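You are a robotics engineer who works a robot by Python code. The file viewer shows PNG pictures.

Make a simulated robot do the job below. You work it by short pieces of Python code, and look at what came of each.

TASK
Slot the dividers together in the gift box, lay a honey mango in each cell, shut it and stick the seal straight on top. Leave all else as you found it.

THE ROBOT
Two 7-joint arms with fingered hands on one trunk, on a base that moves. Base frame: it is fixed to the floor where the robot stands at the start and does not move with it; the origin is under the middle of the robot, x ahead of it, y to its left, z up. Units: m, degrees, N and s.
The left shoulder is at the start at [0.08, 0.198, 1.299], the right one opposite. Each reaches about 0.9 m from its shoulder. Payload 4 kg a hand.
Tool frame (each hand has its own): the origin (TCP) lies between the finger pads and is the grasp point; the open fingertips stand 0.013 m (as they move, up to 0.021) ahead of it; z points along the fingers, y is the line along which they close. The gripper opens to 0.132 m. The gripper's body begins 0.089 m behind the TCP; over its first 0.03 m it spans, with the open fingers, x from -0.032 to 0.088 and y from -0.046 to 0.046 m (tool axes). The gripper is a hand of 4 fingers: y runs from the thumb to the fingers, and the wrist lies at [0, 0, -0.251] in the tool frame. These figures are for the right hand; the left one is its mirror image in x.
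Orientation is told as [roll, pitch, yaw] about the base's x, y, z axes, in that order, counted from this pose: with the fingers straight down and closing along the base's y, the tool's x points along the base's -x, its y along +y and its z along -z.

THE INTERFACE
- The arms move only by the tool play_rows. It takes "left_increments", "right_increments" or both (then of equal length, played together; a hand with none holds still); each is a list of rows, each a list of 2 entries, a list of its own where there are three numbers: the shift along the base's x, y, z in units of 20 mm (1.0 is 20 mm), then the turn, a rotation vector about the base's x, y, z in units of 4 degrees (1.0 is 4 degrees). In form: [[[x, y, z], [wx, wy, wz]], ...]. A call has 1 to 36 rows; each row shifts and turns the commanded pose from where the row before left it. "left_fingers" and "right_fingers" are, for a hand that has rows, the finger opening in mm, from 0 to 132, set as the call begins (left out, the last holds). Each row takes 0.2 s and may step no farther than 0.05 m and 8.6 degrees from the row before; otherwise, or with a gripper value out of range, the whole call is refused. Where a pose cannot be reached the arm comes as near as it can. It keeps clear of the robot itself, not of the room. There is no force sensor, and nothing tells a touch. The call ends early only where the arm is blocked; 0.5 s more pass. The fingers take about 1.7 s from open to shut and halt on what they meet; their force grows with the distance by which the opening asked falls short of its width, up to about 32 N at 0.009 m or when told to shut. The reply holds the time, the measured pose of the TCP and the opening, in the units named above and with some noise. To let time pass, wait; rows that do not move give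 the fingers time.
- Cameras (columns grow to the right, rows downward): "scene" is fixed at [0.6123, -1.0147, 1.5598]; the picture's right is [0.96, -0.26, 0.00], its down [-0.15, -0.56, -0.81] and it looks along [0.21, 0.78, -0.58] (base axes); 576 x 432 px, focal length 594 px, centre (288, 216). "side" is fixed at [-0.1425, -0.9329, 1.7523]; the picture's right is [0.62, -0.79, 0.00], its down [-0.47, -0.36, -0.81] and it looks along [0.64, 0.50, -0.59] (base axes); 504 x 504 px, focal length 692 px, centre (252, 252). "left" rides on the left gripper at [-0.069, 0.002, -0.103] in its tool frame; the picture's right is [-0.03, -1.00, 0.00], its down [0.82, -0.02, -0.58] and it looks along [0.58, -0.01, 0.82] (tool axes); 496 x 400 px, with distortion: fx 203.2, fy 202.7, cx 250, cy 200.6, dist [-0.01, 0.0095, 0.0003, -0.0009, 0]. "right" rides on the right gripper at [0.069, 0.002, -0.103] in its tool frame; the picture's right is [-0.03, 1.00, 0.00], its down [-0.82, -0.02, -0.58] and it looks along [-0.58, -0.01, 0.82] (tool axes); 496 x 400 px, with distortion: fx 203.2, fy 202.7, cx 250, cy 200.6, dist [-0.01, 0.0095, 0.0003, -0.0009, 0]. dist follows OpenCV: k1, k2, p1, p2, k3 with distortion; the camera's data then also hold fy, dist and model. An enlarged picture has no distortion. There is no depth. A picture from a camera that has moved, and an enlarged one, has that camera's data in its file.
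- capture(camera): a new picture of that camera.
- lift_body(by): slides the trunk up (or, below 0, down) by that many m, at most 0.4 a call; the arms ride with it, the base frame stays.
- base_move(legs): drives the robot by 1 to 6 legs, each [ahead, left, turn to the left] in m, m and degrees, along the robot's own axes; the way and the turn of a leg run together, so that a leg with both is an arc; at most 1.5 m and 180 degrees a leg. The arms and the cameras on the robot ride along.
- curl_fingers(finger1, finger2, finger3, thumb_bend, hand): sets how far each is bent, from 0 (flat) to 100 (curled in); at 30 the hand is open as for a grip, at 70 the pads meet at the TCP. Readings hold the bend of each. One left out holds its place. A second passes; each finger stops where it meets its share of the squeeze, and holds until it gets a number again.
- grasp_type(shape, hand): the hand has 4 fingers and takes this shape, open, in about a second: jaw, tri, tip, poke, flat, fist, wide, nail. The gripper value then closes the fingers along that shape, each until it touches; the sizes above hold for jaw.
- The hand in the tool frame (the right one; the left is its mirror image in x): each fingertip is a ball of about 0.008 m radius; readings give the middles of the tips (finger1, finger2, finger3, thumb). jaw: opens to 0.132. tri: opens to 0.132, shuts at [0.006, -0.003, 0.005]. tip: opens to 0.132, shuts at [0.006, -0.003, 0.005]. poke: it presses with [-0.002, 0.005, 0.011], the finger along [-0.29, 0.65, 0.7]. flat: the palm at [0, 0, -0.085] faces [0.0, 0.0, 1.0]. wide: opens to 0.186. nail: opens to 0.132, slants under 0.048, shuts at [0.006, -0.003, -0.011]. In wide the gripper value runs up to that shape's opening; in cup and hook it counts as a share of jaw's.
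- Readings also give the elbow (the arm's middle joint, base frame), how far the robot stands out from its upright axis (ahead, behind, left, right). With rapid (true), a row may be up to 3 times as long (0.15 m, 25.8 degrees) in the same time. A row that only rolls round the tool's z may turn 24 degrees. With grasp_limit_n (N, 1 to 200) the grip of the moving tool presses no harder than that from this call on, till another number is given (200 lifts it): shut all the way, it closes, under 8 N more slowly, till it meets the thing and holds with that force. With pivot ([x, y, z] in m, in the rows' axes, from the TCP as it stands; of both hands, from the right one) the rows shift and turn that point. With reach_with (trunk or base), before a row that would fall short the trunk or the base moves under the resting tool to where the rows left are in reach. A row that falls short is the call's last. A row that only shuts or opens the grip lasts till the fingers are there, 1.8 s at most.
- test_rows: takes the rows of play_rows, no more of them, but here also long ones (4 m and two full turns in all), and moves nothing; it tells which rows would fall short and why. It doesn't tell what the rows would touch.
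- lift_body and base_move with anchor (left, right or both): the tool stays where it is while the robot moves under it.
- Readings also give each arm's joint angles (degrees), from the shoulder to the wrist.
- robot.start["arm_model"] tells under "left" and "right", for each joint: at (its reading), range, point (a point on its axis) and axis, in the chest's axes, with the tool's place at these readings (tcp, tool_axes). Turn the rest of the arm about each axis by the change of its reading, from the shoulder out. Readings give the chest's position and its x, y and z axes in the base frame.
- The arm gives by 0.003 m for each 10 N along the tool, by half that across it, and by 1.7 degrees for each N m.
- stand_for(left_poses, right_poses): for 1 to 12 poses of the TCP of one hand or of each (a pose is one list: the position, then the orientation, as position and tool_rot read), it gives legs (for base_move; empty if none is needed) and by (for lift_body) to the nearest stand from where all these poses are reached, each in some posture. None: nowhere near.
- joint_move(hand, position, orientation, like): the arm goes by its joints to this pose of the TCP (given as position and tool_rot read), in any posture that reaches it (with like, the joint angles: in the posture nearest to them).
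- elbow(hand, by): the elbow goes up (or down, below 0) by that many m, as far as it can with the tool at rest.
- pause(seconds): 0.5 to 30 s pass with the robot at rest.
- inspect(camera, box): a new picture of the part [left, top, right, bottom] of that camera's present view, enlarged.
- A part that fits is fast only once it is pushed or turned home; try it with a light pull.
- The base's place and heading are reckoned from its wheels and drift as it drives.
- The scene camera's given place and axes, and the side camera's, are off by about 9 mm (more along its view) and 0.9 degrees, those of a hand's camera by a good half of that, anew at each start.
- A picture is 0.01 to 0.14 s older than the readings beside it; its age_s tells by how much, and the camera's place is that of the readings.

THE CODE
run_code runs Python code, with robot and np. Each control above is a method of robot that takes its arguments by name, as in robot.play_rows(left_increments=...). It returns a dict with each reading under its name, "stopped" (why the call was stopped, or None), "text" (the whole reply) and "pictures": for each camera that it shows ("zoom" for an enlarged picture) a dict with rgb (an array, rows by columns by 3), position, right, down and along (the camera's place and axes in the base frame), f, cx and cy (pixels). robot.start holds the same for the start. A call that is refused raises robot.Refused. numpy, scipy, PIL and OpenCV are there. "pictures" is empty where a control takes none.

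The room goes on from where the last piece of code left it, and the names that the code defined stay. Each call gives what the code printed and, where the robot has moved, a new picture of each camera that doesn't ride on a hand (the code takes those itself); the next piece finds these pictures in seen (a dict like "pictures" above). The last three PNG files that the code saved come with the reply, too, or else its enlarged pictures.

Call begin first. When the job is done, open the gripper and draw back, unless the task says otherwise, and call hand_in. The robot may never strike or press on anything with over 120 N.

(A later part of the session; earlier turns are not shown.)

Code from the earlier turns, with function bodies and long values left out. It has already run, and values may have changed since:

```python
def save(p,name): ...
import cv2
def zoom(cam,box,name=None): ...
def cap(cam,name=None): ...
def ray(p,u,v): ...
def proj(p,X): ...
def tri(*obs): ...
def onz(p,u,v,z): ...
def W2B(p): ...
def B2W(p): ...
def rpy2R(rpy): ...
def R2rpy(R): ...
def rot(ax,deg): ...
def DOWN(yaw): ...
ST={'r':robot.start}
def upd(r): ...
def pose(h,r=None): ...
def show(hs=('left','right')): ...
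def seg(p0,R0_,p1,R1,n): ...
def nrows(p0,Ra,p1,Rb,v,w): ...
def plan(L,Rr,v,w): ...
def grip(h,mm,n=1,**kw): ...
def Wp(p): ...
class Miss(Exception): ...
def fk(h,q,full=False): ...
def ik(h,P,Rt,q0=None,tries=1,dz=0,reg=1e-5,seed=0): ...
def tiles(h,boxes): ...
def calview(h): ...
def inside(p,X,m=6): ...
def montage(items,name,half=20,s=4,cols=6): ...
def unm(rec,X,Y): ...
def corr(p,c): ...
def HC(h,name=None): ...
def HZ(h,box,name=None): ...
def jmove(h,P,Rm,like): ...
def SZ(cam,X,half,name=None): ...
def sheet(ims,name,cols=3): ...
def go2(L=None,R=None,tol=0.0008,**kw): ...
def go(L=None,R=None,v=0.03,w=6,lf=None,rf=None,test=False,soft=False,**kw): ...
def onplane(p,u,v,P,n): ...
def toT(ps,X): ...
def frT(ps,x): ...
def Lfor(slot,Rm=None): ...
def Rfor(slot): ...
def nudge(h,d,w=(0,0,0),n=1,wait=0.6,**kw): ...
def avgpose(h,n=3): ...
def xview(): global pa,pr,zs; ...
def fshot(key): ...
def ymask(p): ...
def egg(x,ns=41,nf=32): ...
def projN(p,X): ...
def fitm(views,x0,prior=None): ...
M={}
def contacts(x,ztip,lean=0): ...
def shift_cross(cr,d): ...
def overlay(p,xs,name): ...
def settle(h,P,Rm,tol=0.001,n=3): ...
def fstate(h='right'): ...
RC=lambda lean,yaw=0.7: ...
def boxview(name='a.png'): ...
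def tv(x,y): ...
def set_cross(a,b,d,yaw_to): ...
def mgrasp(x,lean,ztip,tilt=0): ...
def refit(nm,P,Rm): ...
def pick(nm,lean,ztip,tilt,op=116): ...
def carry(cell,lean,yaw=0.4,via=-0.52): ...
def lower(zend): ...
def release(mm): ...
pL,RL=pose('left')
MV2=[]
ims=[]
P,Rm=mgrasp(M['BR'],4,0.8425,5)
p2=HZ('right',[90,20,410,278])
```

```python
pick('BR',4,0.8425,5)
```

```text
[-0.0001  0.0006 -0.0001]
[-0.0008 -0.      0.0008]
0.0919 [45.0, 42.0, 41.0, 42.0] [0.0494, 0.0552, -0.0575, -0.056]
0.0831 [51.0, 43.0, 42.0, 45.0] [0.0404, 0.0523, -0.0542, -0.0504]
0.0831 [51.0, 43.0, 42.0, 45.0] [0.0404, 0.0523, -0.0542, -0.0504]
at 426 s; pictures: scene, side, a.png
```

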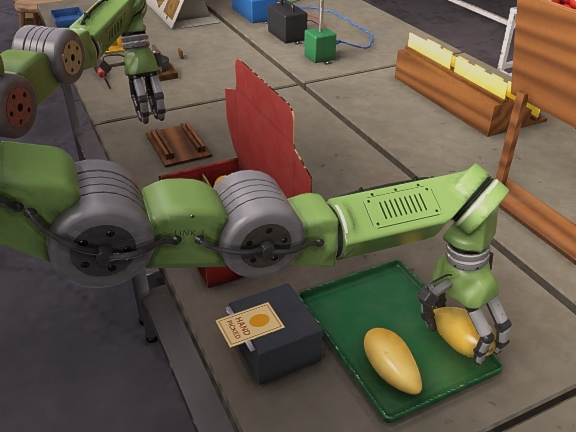

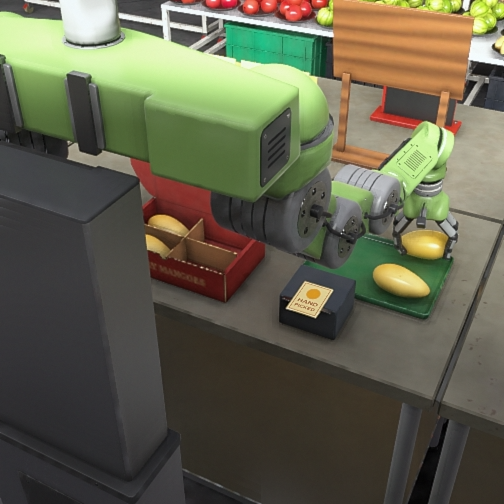

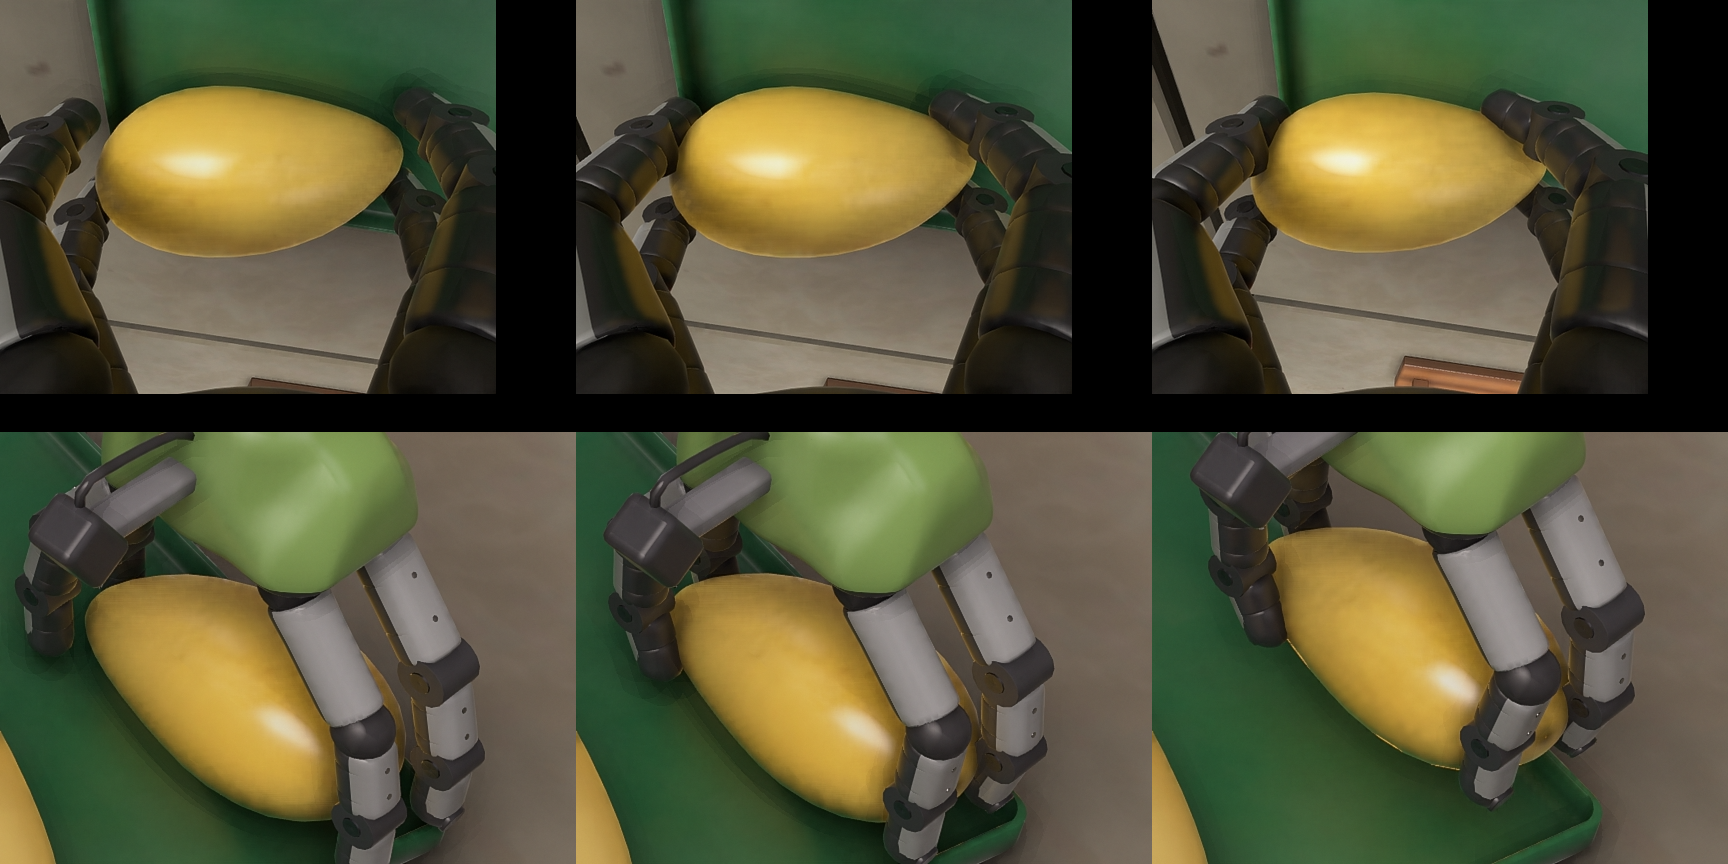

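```python
upd(robot.lift_body(by=0.09)); fstate()
def carry(cell,lean,yaw=0.4):
    p0,Ra=pose('right'); Rc=RC(lean,yaw)
    go(R=([p0[0],p0[1],0.965],Ra),v=0.015)
    go(R=[([0.73,-0.51,0.968],Rc),([0.715,cell[1],0.968],Rc),([cell[0],cell[1],0.94],Rc)],v=0.02,w=4); fstate()
    go(R=([cell[0],cell[1],0.915],Rc),v=0.008); print(settle('right',[cell[0],cell[1],0.912],Rc)); fstate()
    ph=HC('right','a.png'); zoom('scene',[140,120,320,290],'b.png'); return ph
ph=carry([0.769,-0.2575],9,0.8); show()
```

```text
0.0825 [51.0, 43.0, 42.0, 45.0] [0.0404, 0.0523, -0.0542, -0.0504]
0.0818 [51.0, 43.0, 43.0, 45.0] [0.0388, 0.0523, -0.0529, -0.0503]
[-0.0003 -0.0004 -0.0002]
0.0817 [51.0, 43.0, 43.0, 45.0] [0.0388, 0.0523, -0.0529, -0.0503]
left W [0.6703 0.138  1.0357] rpyW [ 20.   -0.2 179.6] w 0.0307 j [50.5, 19.9, 64.9, 13.9, 75.8, -150.5, -74.7] elb [ 0.4745 -0.0146  1.2648]
right W [ 0.7687 -0.2579  0.9118] rpyW [ 0.1 -8.9  0.6] w 0.0817 j [-39.2, 15.6, 42.4, 35.1, 26.9, -103.7, -19.0] elb [ 0.4882 -0.4546  1.1824]
t 441.1 base [0.3129, -0.3392, 10.2] chest [ 0.252  -0.3836  1.4011]
at 441 s; pictures: scene, side, a.png, b.png
```

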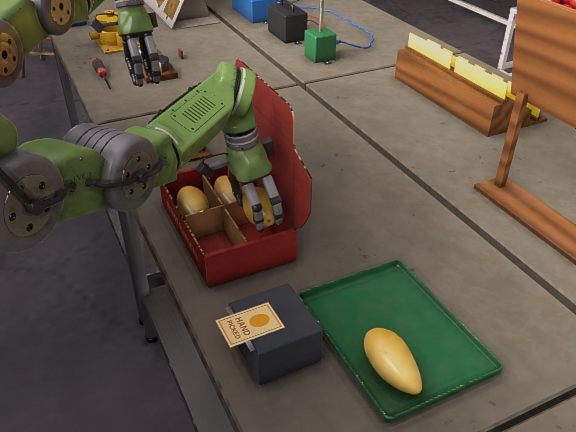

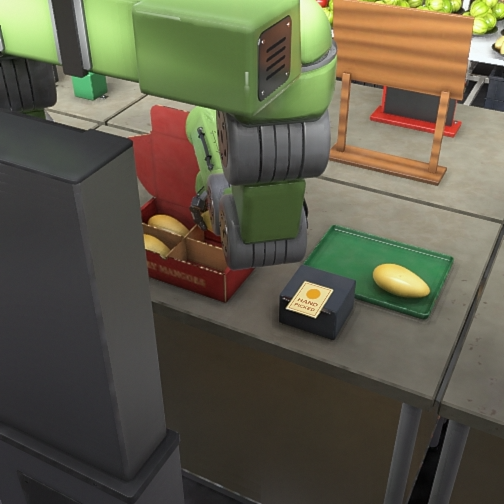

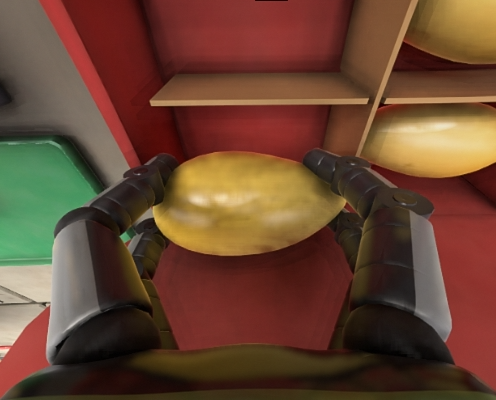

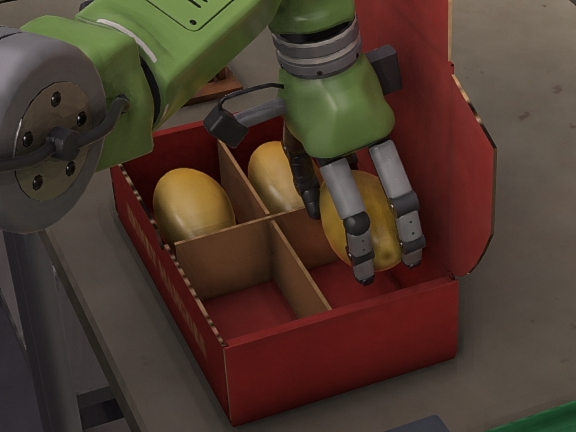

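```python
lower(0.847)
```

```text
0.0817 [51.0, 43.0, 43.0, 45.0] [0.0388, 0.0523, -0.0529, -0.0503]
[ 0.7696 -0.2588  0.8831]
0.0816 [51.0, 43.0, 43.0, 45.0] [0.0388, 0.0536, -0.0529, -0.0503]
[ 0.7693 -0.2586  0.8651]
0.0815 [51.0, 43.0, 43.0, 45.0] [0.0388, 0.0517, -0.053, -0.0503]
[ 0.7694 -0.2576  0.8495]
at 448 s; pictures: scene, side, a.png
```

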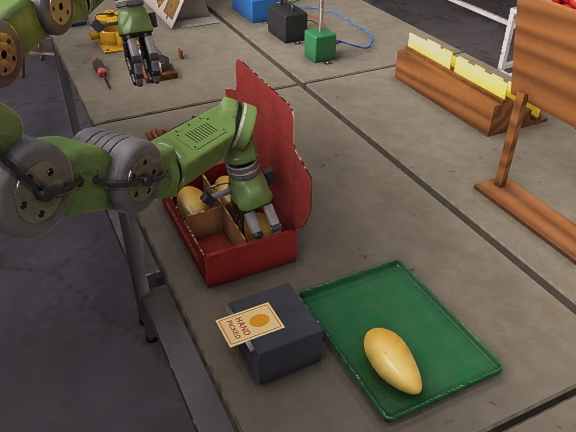

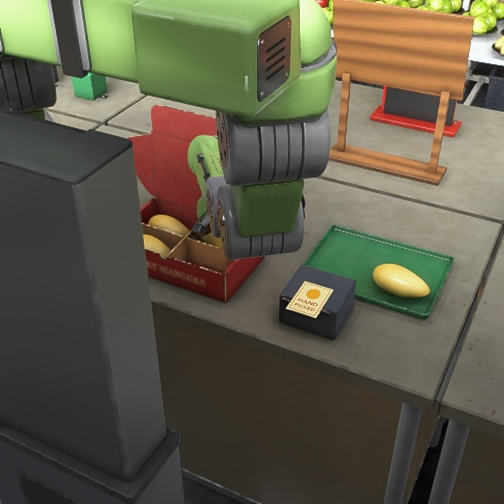

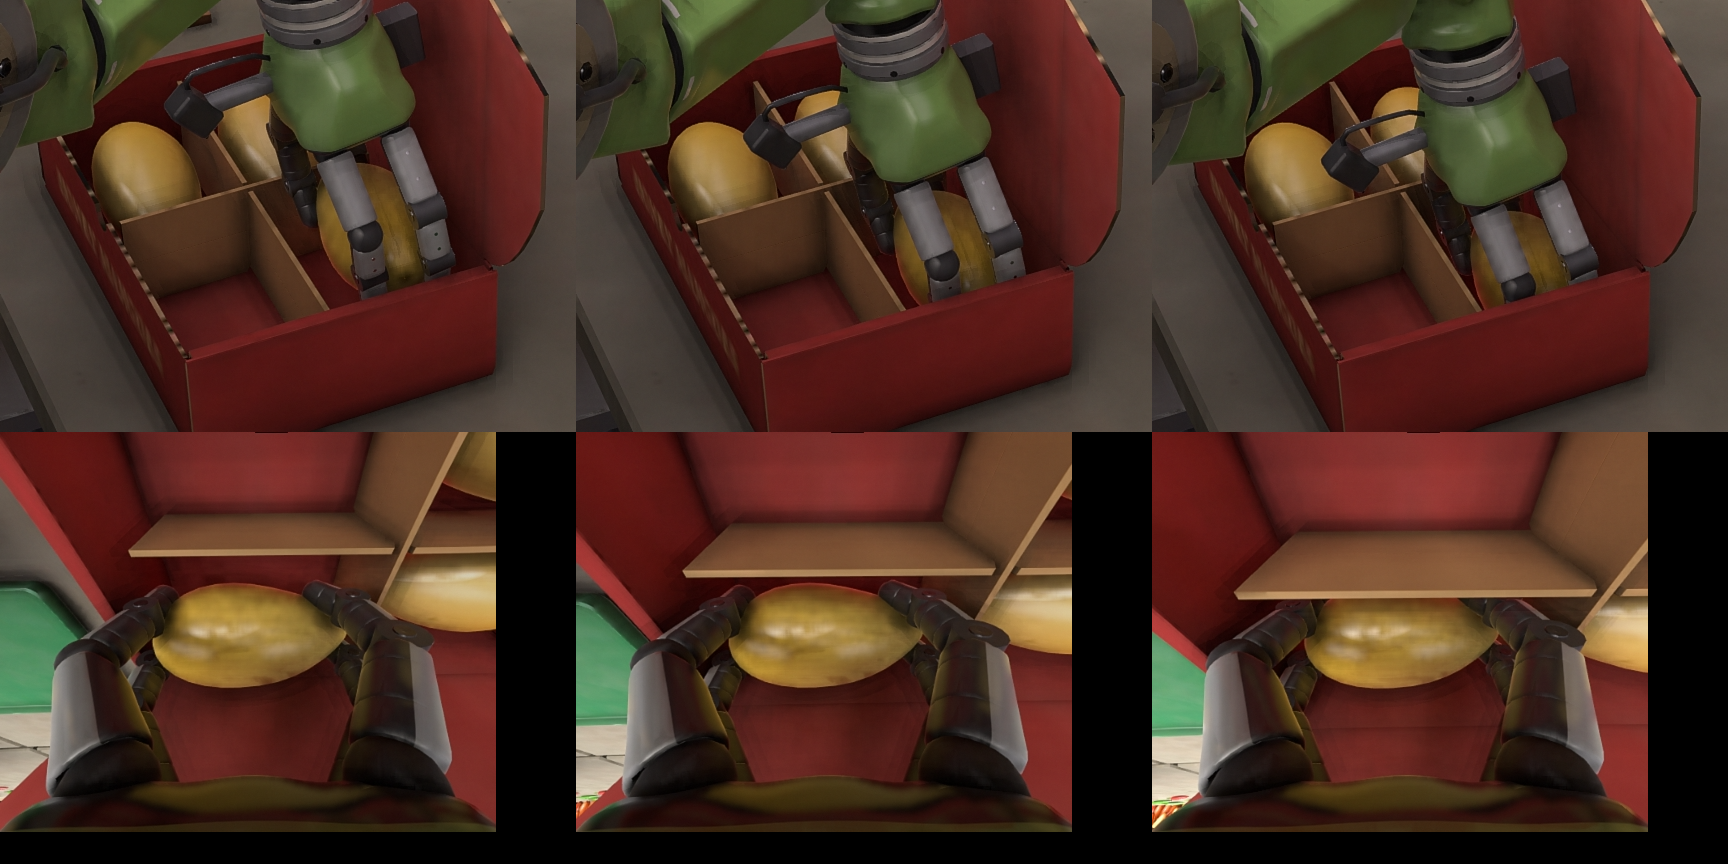

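```python
release(100)
nudge('right',[-0.02,0,0.04],n=3,wait=0); Vb=boxview()
```

```text
0.1025 [40.0, 39.0, 36.0, 39.0] [0.0577, 0.0571, -0.0638, -0.0582]
0.1024 [40.0, 40.0, 37.0, 39.0] [0.0586, 0.0571, -0.063, -0.0582]
0.1005 [40.0, 40.0, 40.0, 39.0] [0.0586, 0.0571, -0.0578, -0.0582]
at 460 s; pictures: scene, side, b.png, a.png
```

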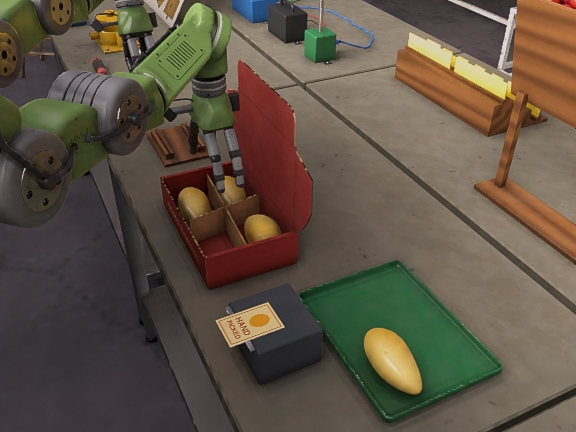

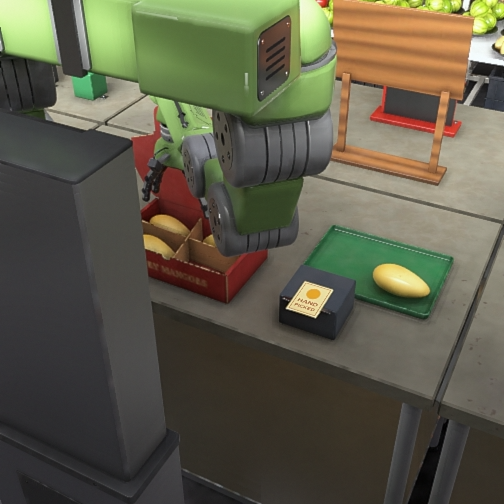

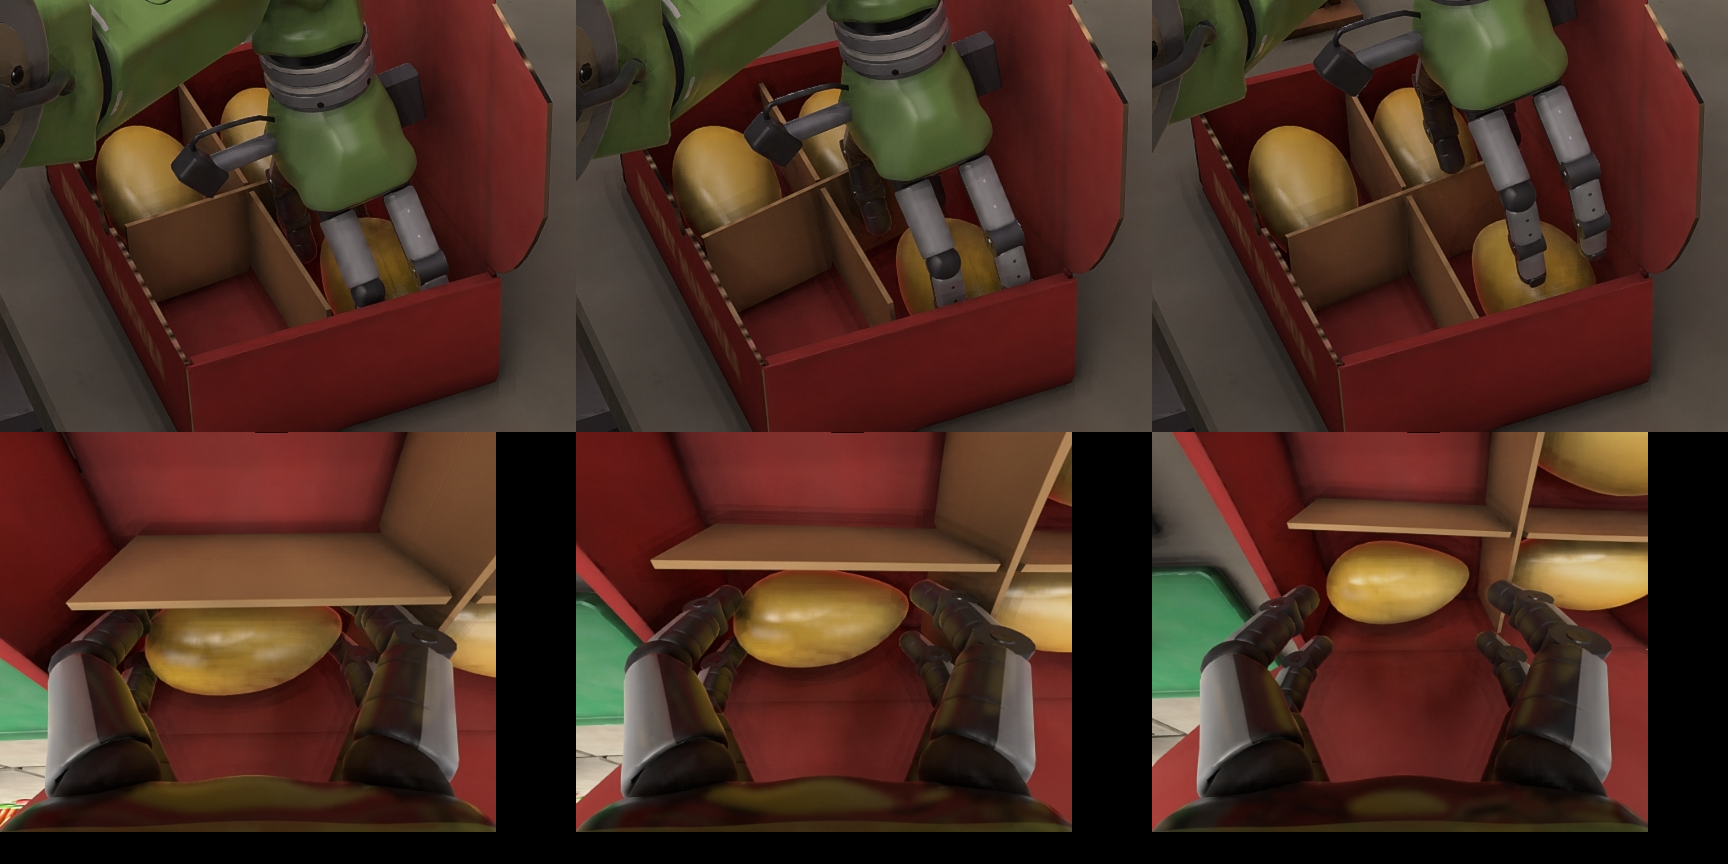

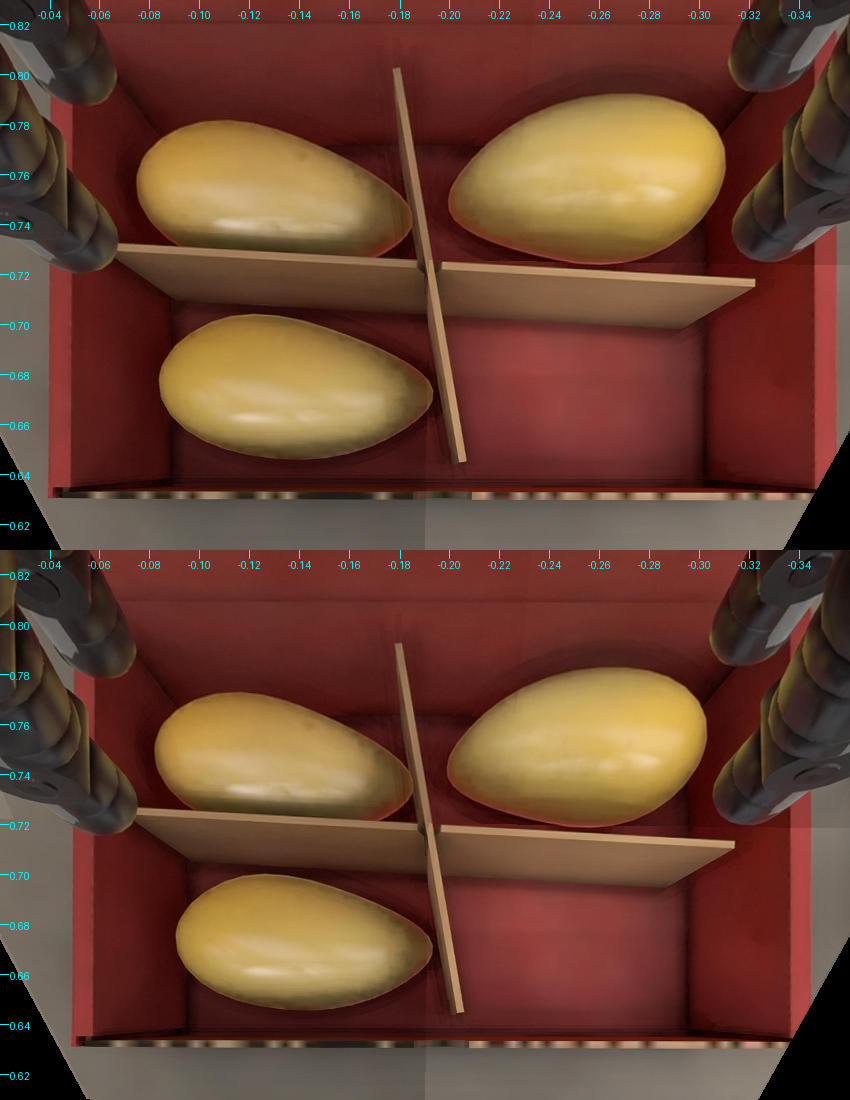

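```python
Rm=DOWN(0)
go(R=([0.68,-0.275,0.94],Rm),rf=0); grip('right',0)
go(R=([0.684,-0.275,0.90],Rm),v=0.01); settle('right',[0.684,-0.275,0.878],Rm)
a0=HC('right')
# back fingertips reach 0.026 behind the TCP; the divider's front face is at 0.718 here
nudge('right',[0.008+0.0075,0,0],n=8); print(pose('right')[0]); a1=HC('right')
nudge('right',[-0.008,0,0],n=2,wait=0); nudge('right',[0,0,0.06],n=5,wait=0)
Vb=boxview()
```

```text
[ 0.6989 -0.2738  0.8776]
at 475 s; pictures: scene, side, a.png
```

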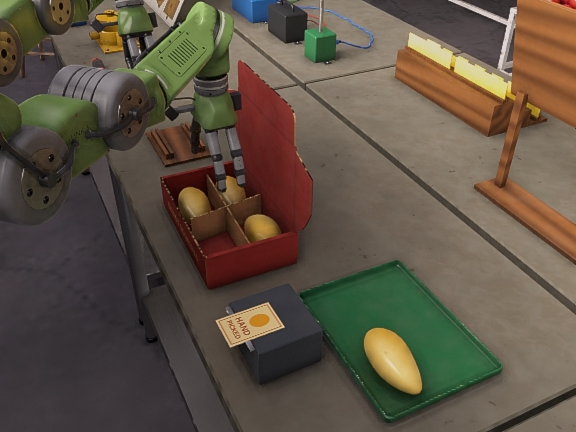

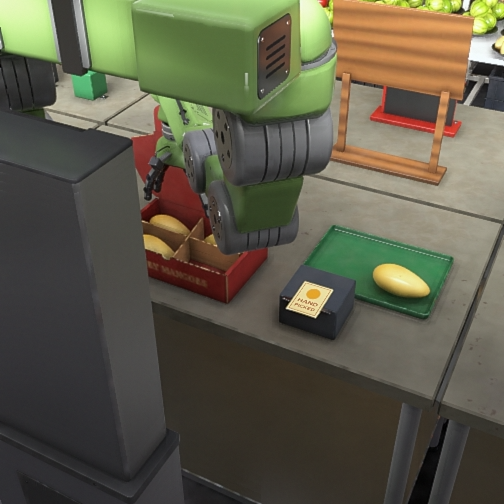

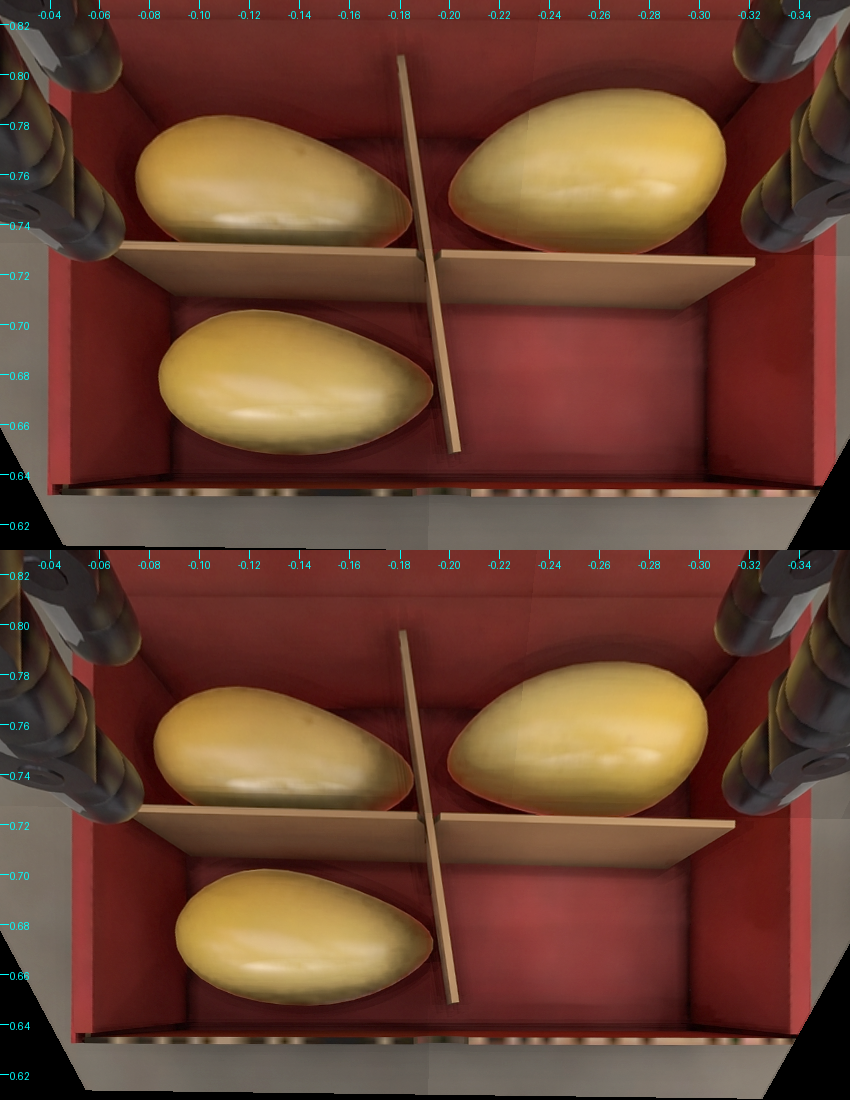

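```python
set_cross(tv(456.5,451)-[0.001,0],tv(401.5,56)-[0.001,0],[-0.003,0.001,0],-2.5)
Vb=boxview()
```

```text
cross [ 0.7276 -0.1916  0.    ] 7.926926682689593
0.0 [70.0, 70.0, 70.0, 70.0] [0.009, 0.0071, -0.0084, -0.0059]
moved [-0.0024  0.0014 -0.0003]
at 493 s; pictures: scene, side, a.png
```

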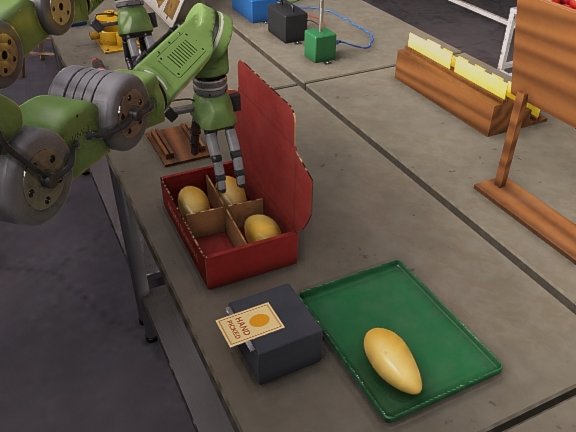

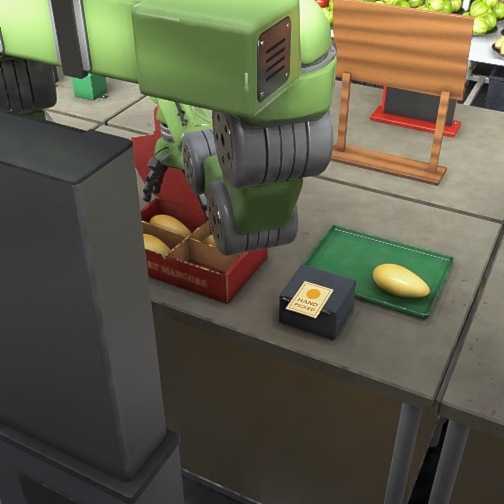

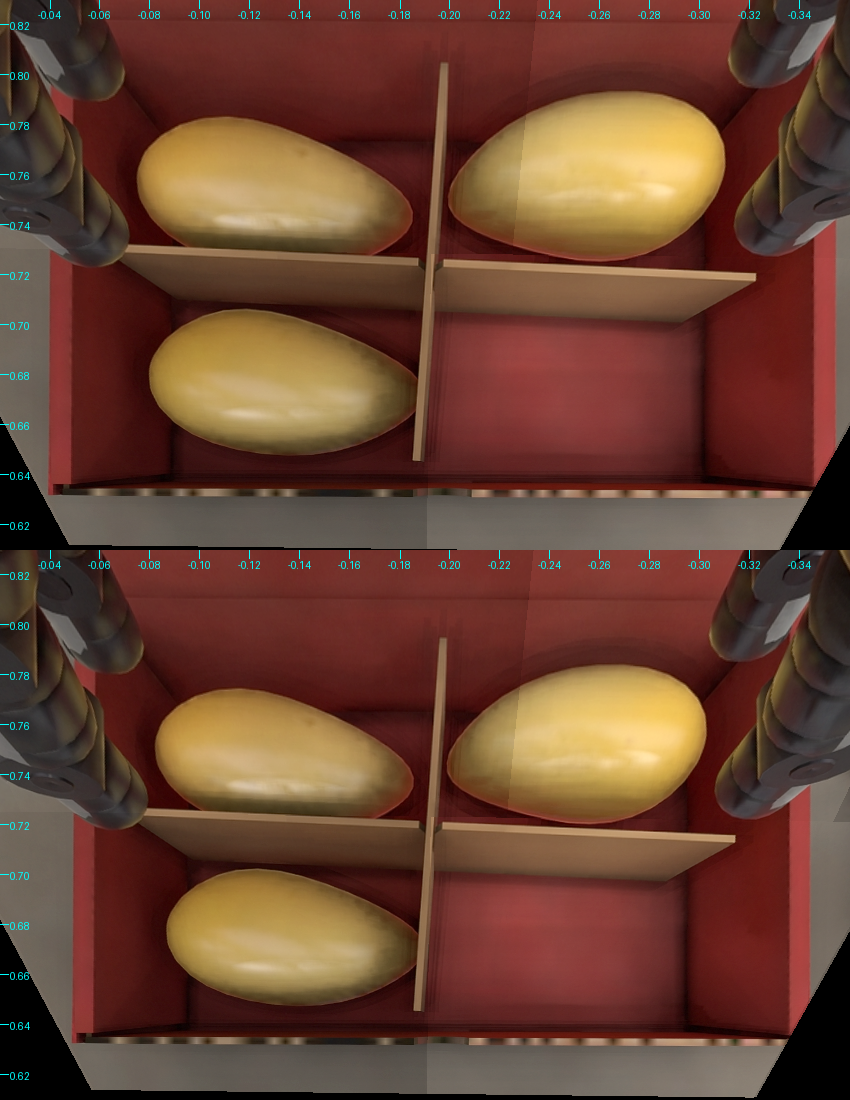

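```python
M['FR'][2]=0.853
P,Rm=mgrasp(M['FR'],0,0.8425,5)
go(R=[([0.72,-0.52,0.99],DOWN(0))],v=0.035)
x=refit('FR',P,Rm); M['FR'][:5]=(M['FR'][:5]+x[:5])/2
pick('FR',0,0.8425,5,op=112)
```

```text
[ 0.8286 -0.6449  0.853   5.3196  8.9662] -> [ 0.8281 -0.6447  0.8548  4.1763  7.3749] 0.4248463374609628
OFF right [-0.003  -0.0004  0.001 ] 0.4
[-0.0002  0.0001  0.0018]
[0.0014 0.0001 0.    ]
0.09 [42.0, 42.0, 45.0, 41.0] [0.0542, 0.0525, -0.0489, -0.0567]
0.0788 [44.0, 46.0, 51.0, 45.0] [0.0504, 0.0479, -0.0392, -0.0523]
0.0786 [44.0, 46.0, 51.0, 45.0] [0.0498, 0.0479, -0.0392, -0.0523]
at 519 s; pictures: scene, side, a.png
```

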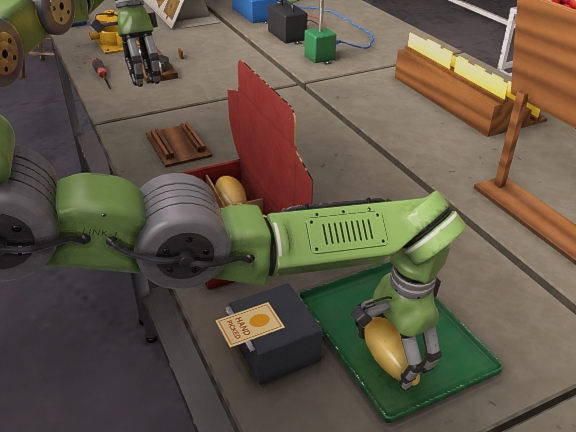

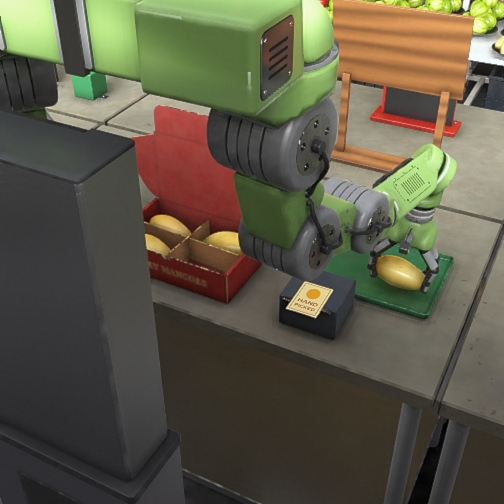

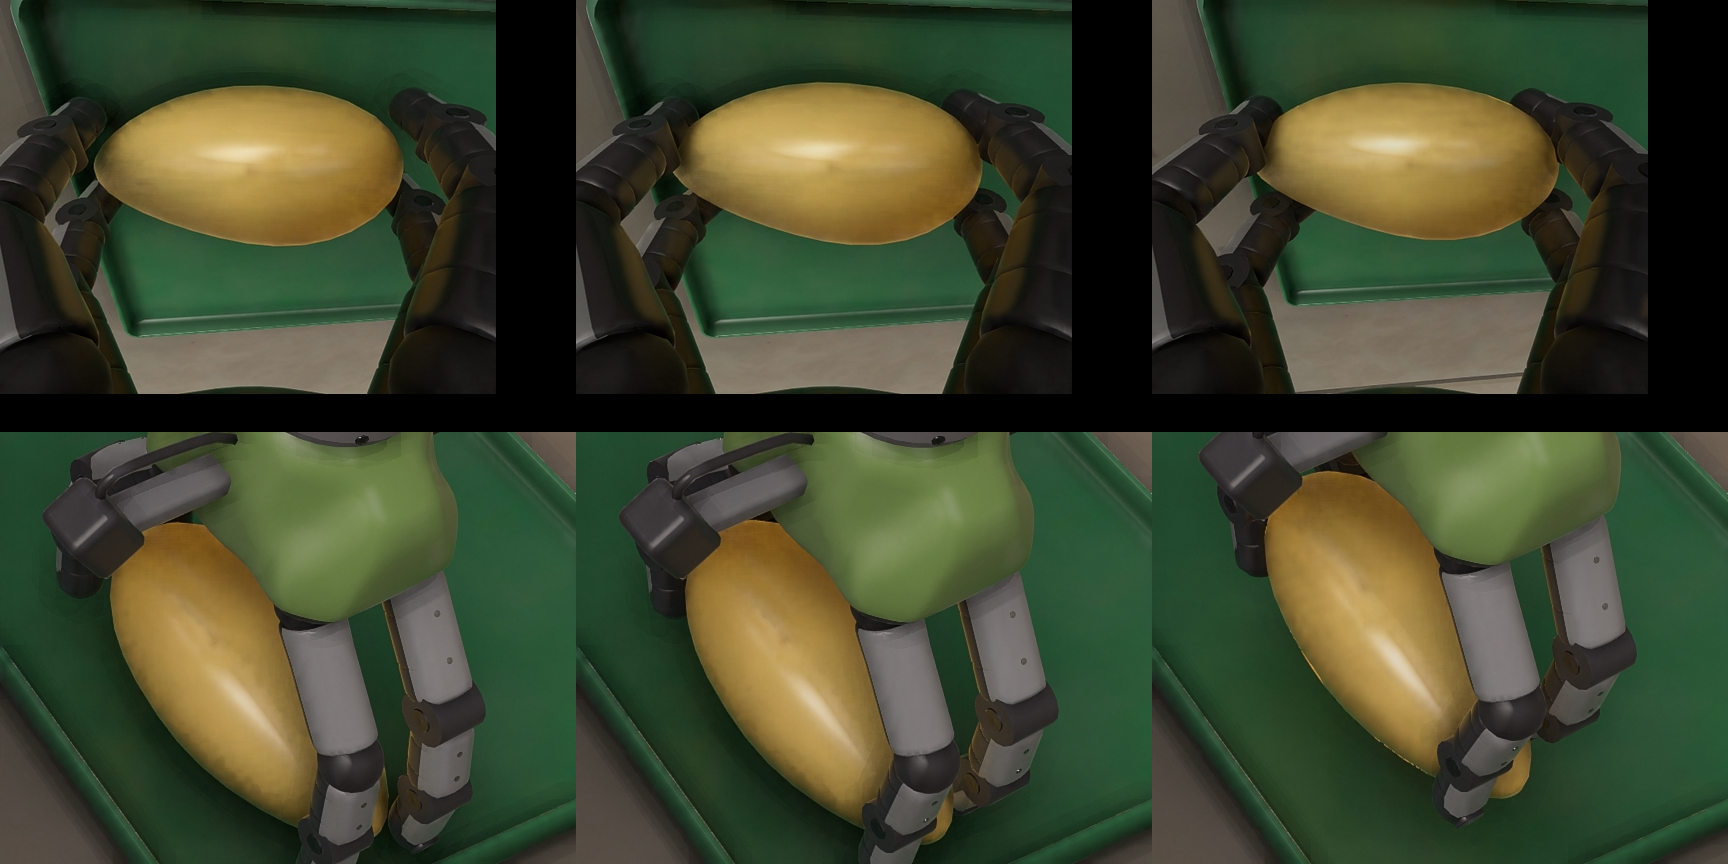

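```python
ph=carry([0.6795,-0.2628],0,-0.5)
lower(0.8465)
```

```text
0.0777 [45.0, 46.0, 52.0, 45.0] [0.0497, 0.0476, -0.038, -0.0526]
[ 0.      0.0011 -0.0016]
0.0775 [45.0, 46.0, 52.0, 45.0] [0.0497, 0.0479, -0.038, -0.0526]
0.0775 [45.0, 46.0, 52.0, 45.0] [0.0497, 0.0479, -0.038, -0.0526]
[ 0.6795 -0.2627  0.8852]
0.0774 [45.0, 46.0, 52.0, 45.0] [0.0497, 0.0479, -0.038, -0.0526]
[ 0.6806 -0.2621  0.8628]
0.0773 [45.0, 46.0, 52.0, 45.0] [0.0497, 0.0468, -0.038, -0.0526]
[ 0.6802 -0.2617  0.8482]
at 539 s; pictures: scene, side, b.png, a.png
```

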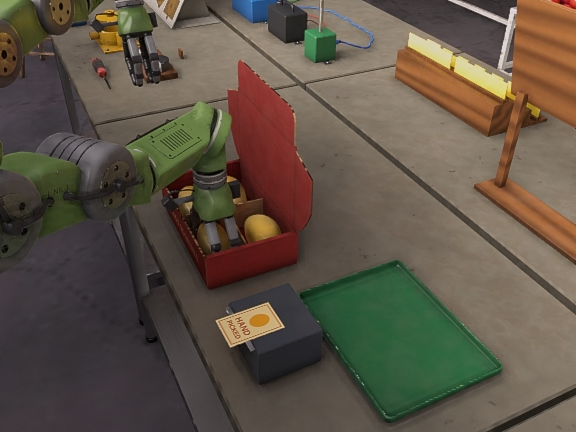

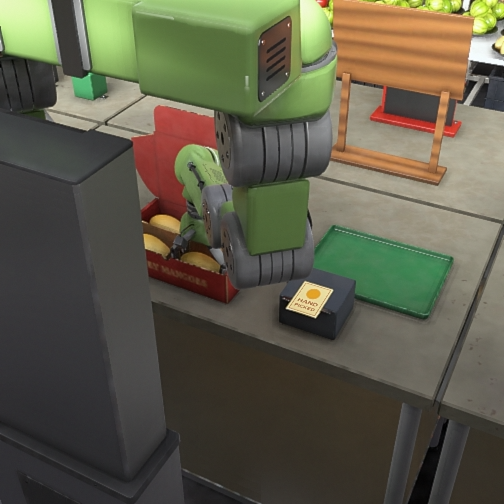

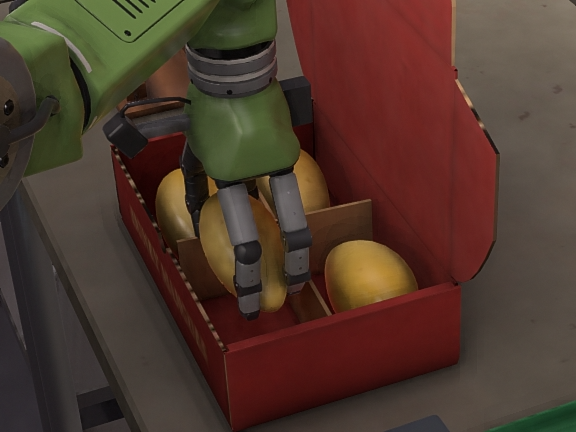

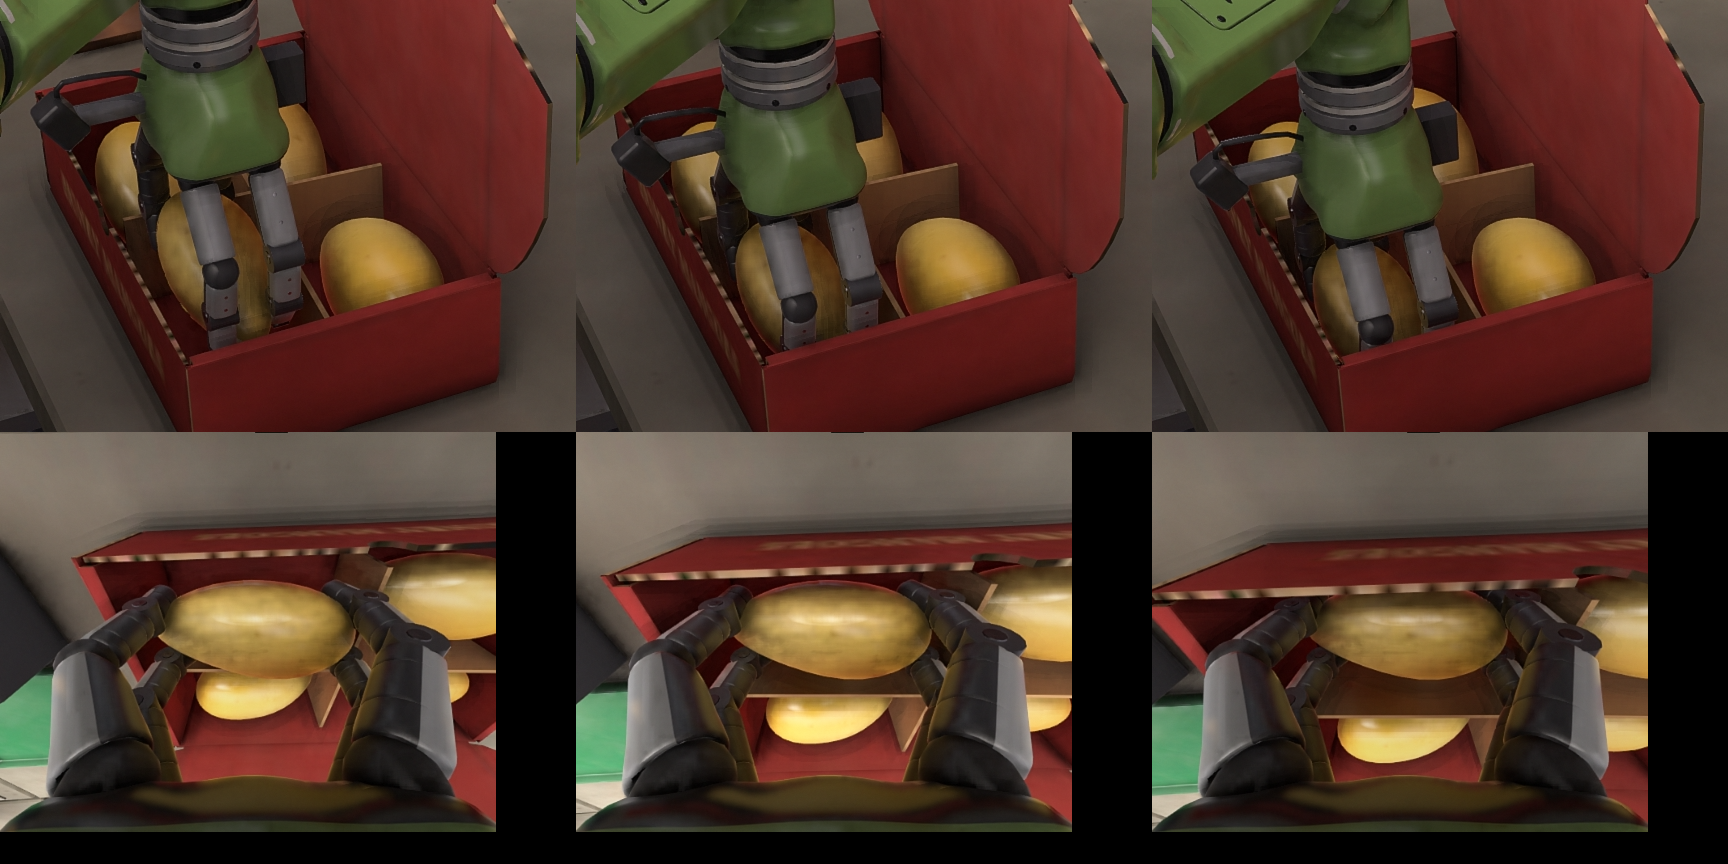

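```python
nudge('right',[0,-0.001,0],n=1)
release(98)
nudge('right',[0,0,0.04],n=3,wait=0); Vb=boxview()
```

```text
0.0979 [40.0, 41.0, 40.0, 40.0] [0.0567, 0.0556, -0.0572, -0.0572]
0.0976 [40.0, 41.0, 40.0, 41.0] [0.0567, 0.0574, -0.0572, -0.0572]
0.0975 [40.0, 41.0, 40.0, 40.0] [0.0567, 0.0574, -0.0571, -0.0572]
at 552 s; pictures: scene, side, b.png, a.png
```

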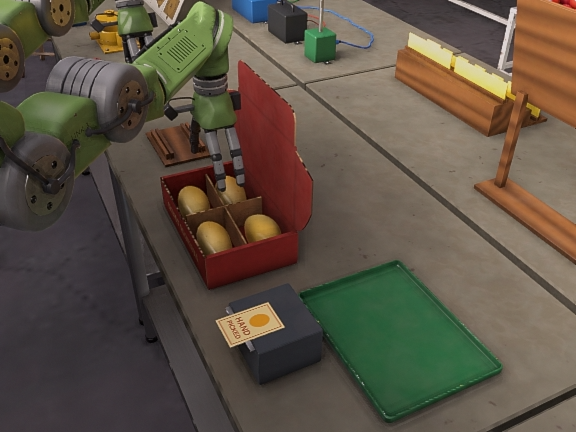

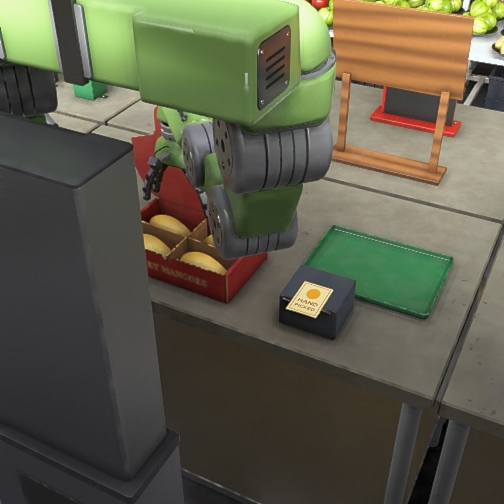

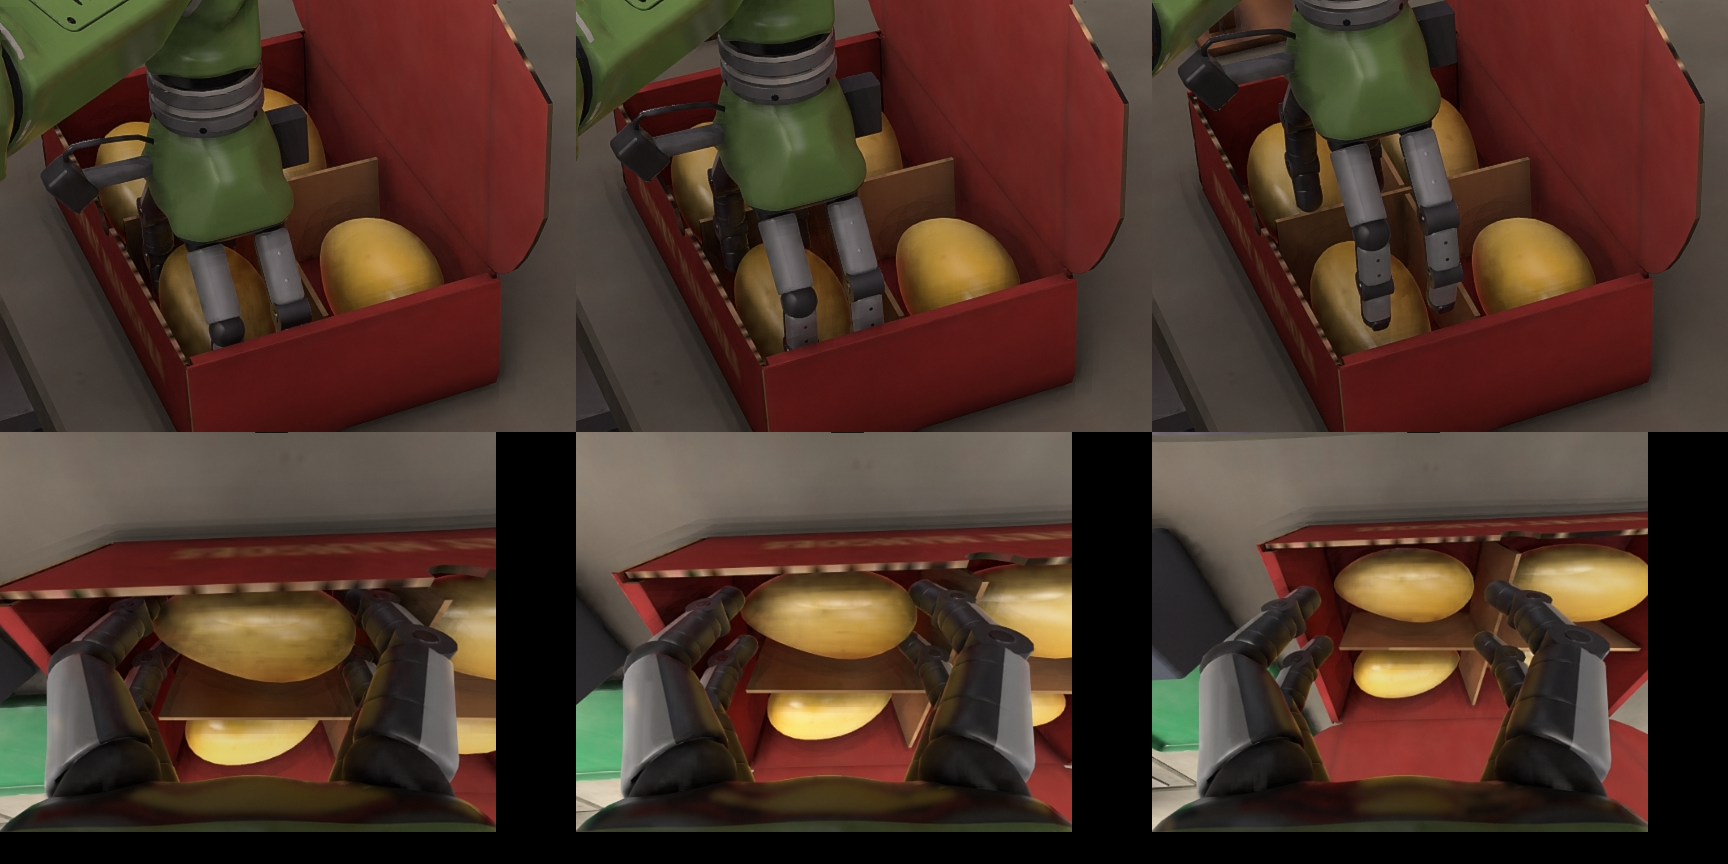

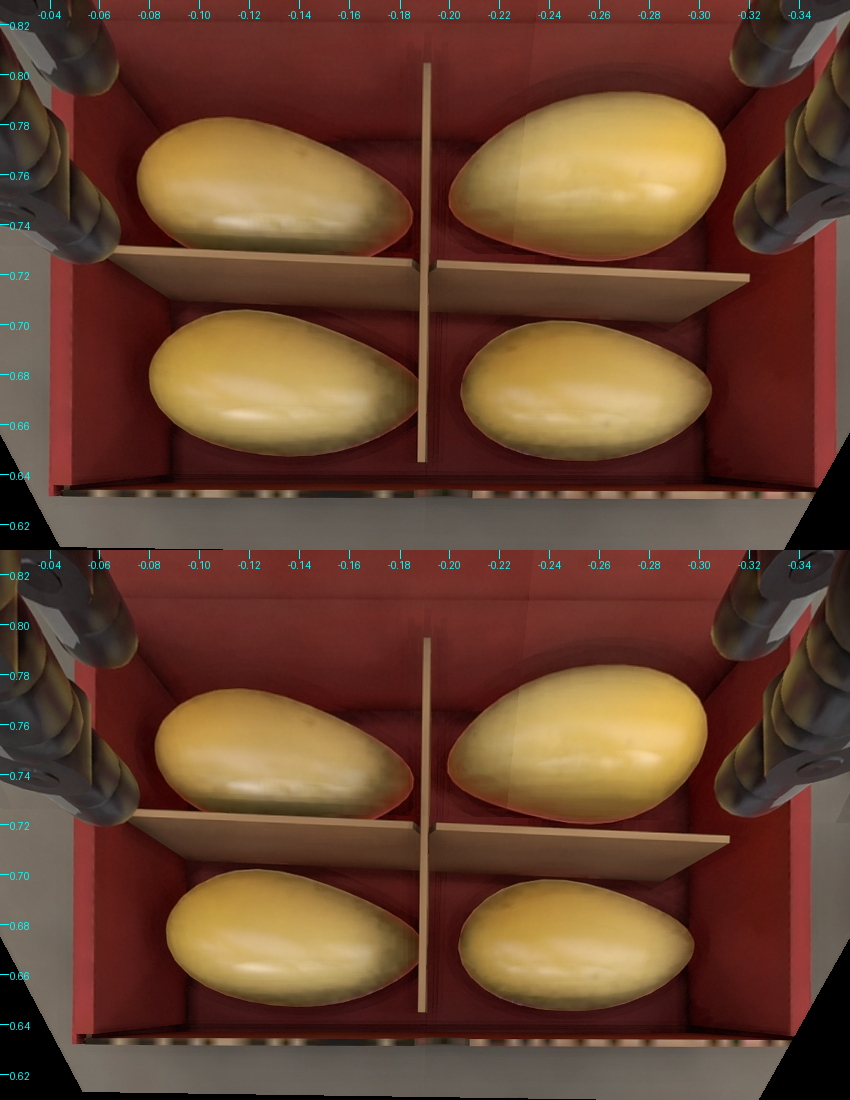

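```python
set_cross(tv(421.5,461),tv(427.5,64),[0.0,-0.0075,0],1.5)
Vb=boxview()
```

```text
cross [ 0.725  -0.1898  0.    ] -0.8658652554733677
OFF right [-0.0013 -0.0021  0.0029] 0.4
OFF right [ 0.0008  0.0005 -0.0036] 0.2
0.0001 [70.0, 70.0, 70.0, 70.0] [0.0065, 0.007, -0.0066, -0.0065]
moved [ 0.0007 -0.007  -0.0007]
OFF right [-0.0009  0.0012  0.0027] 0.4
at 570 s; pictures: scene, side, a.png
```

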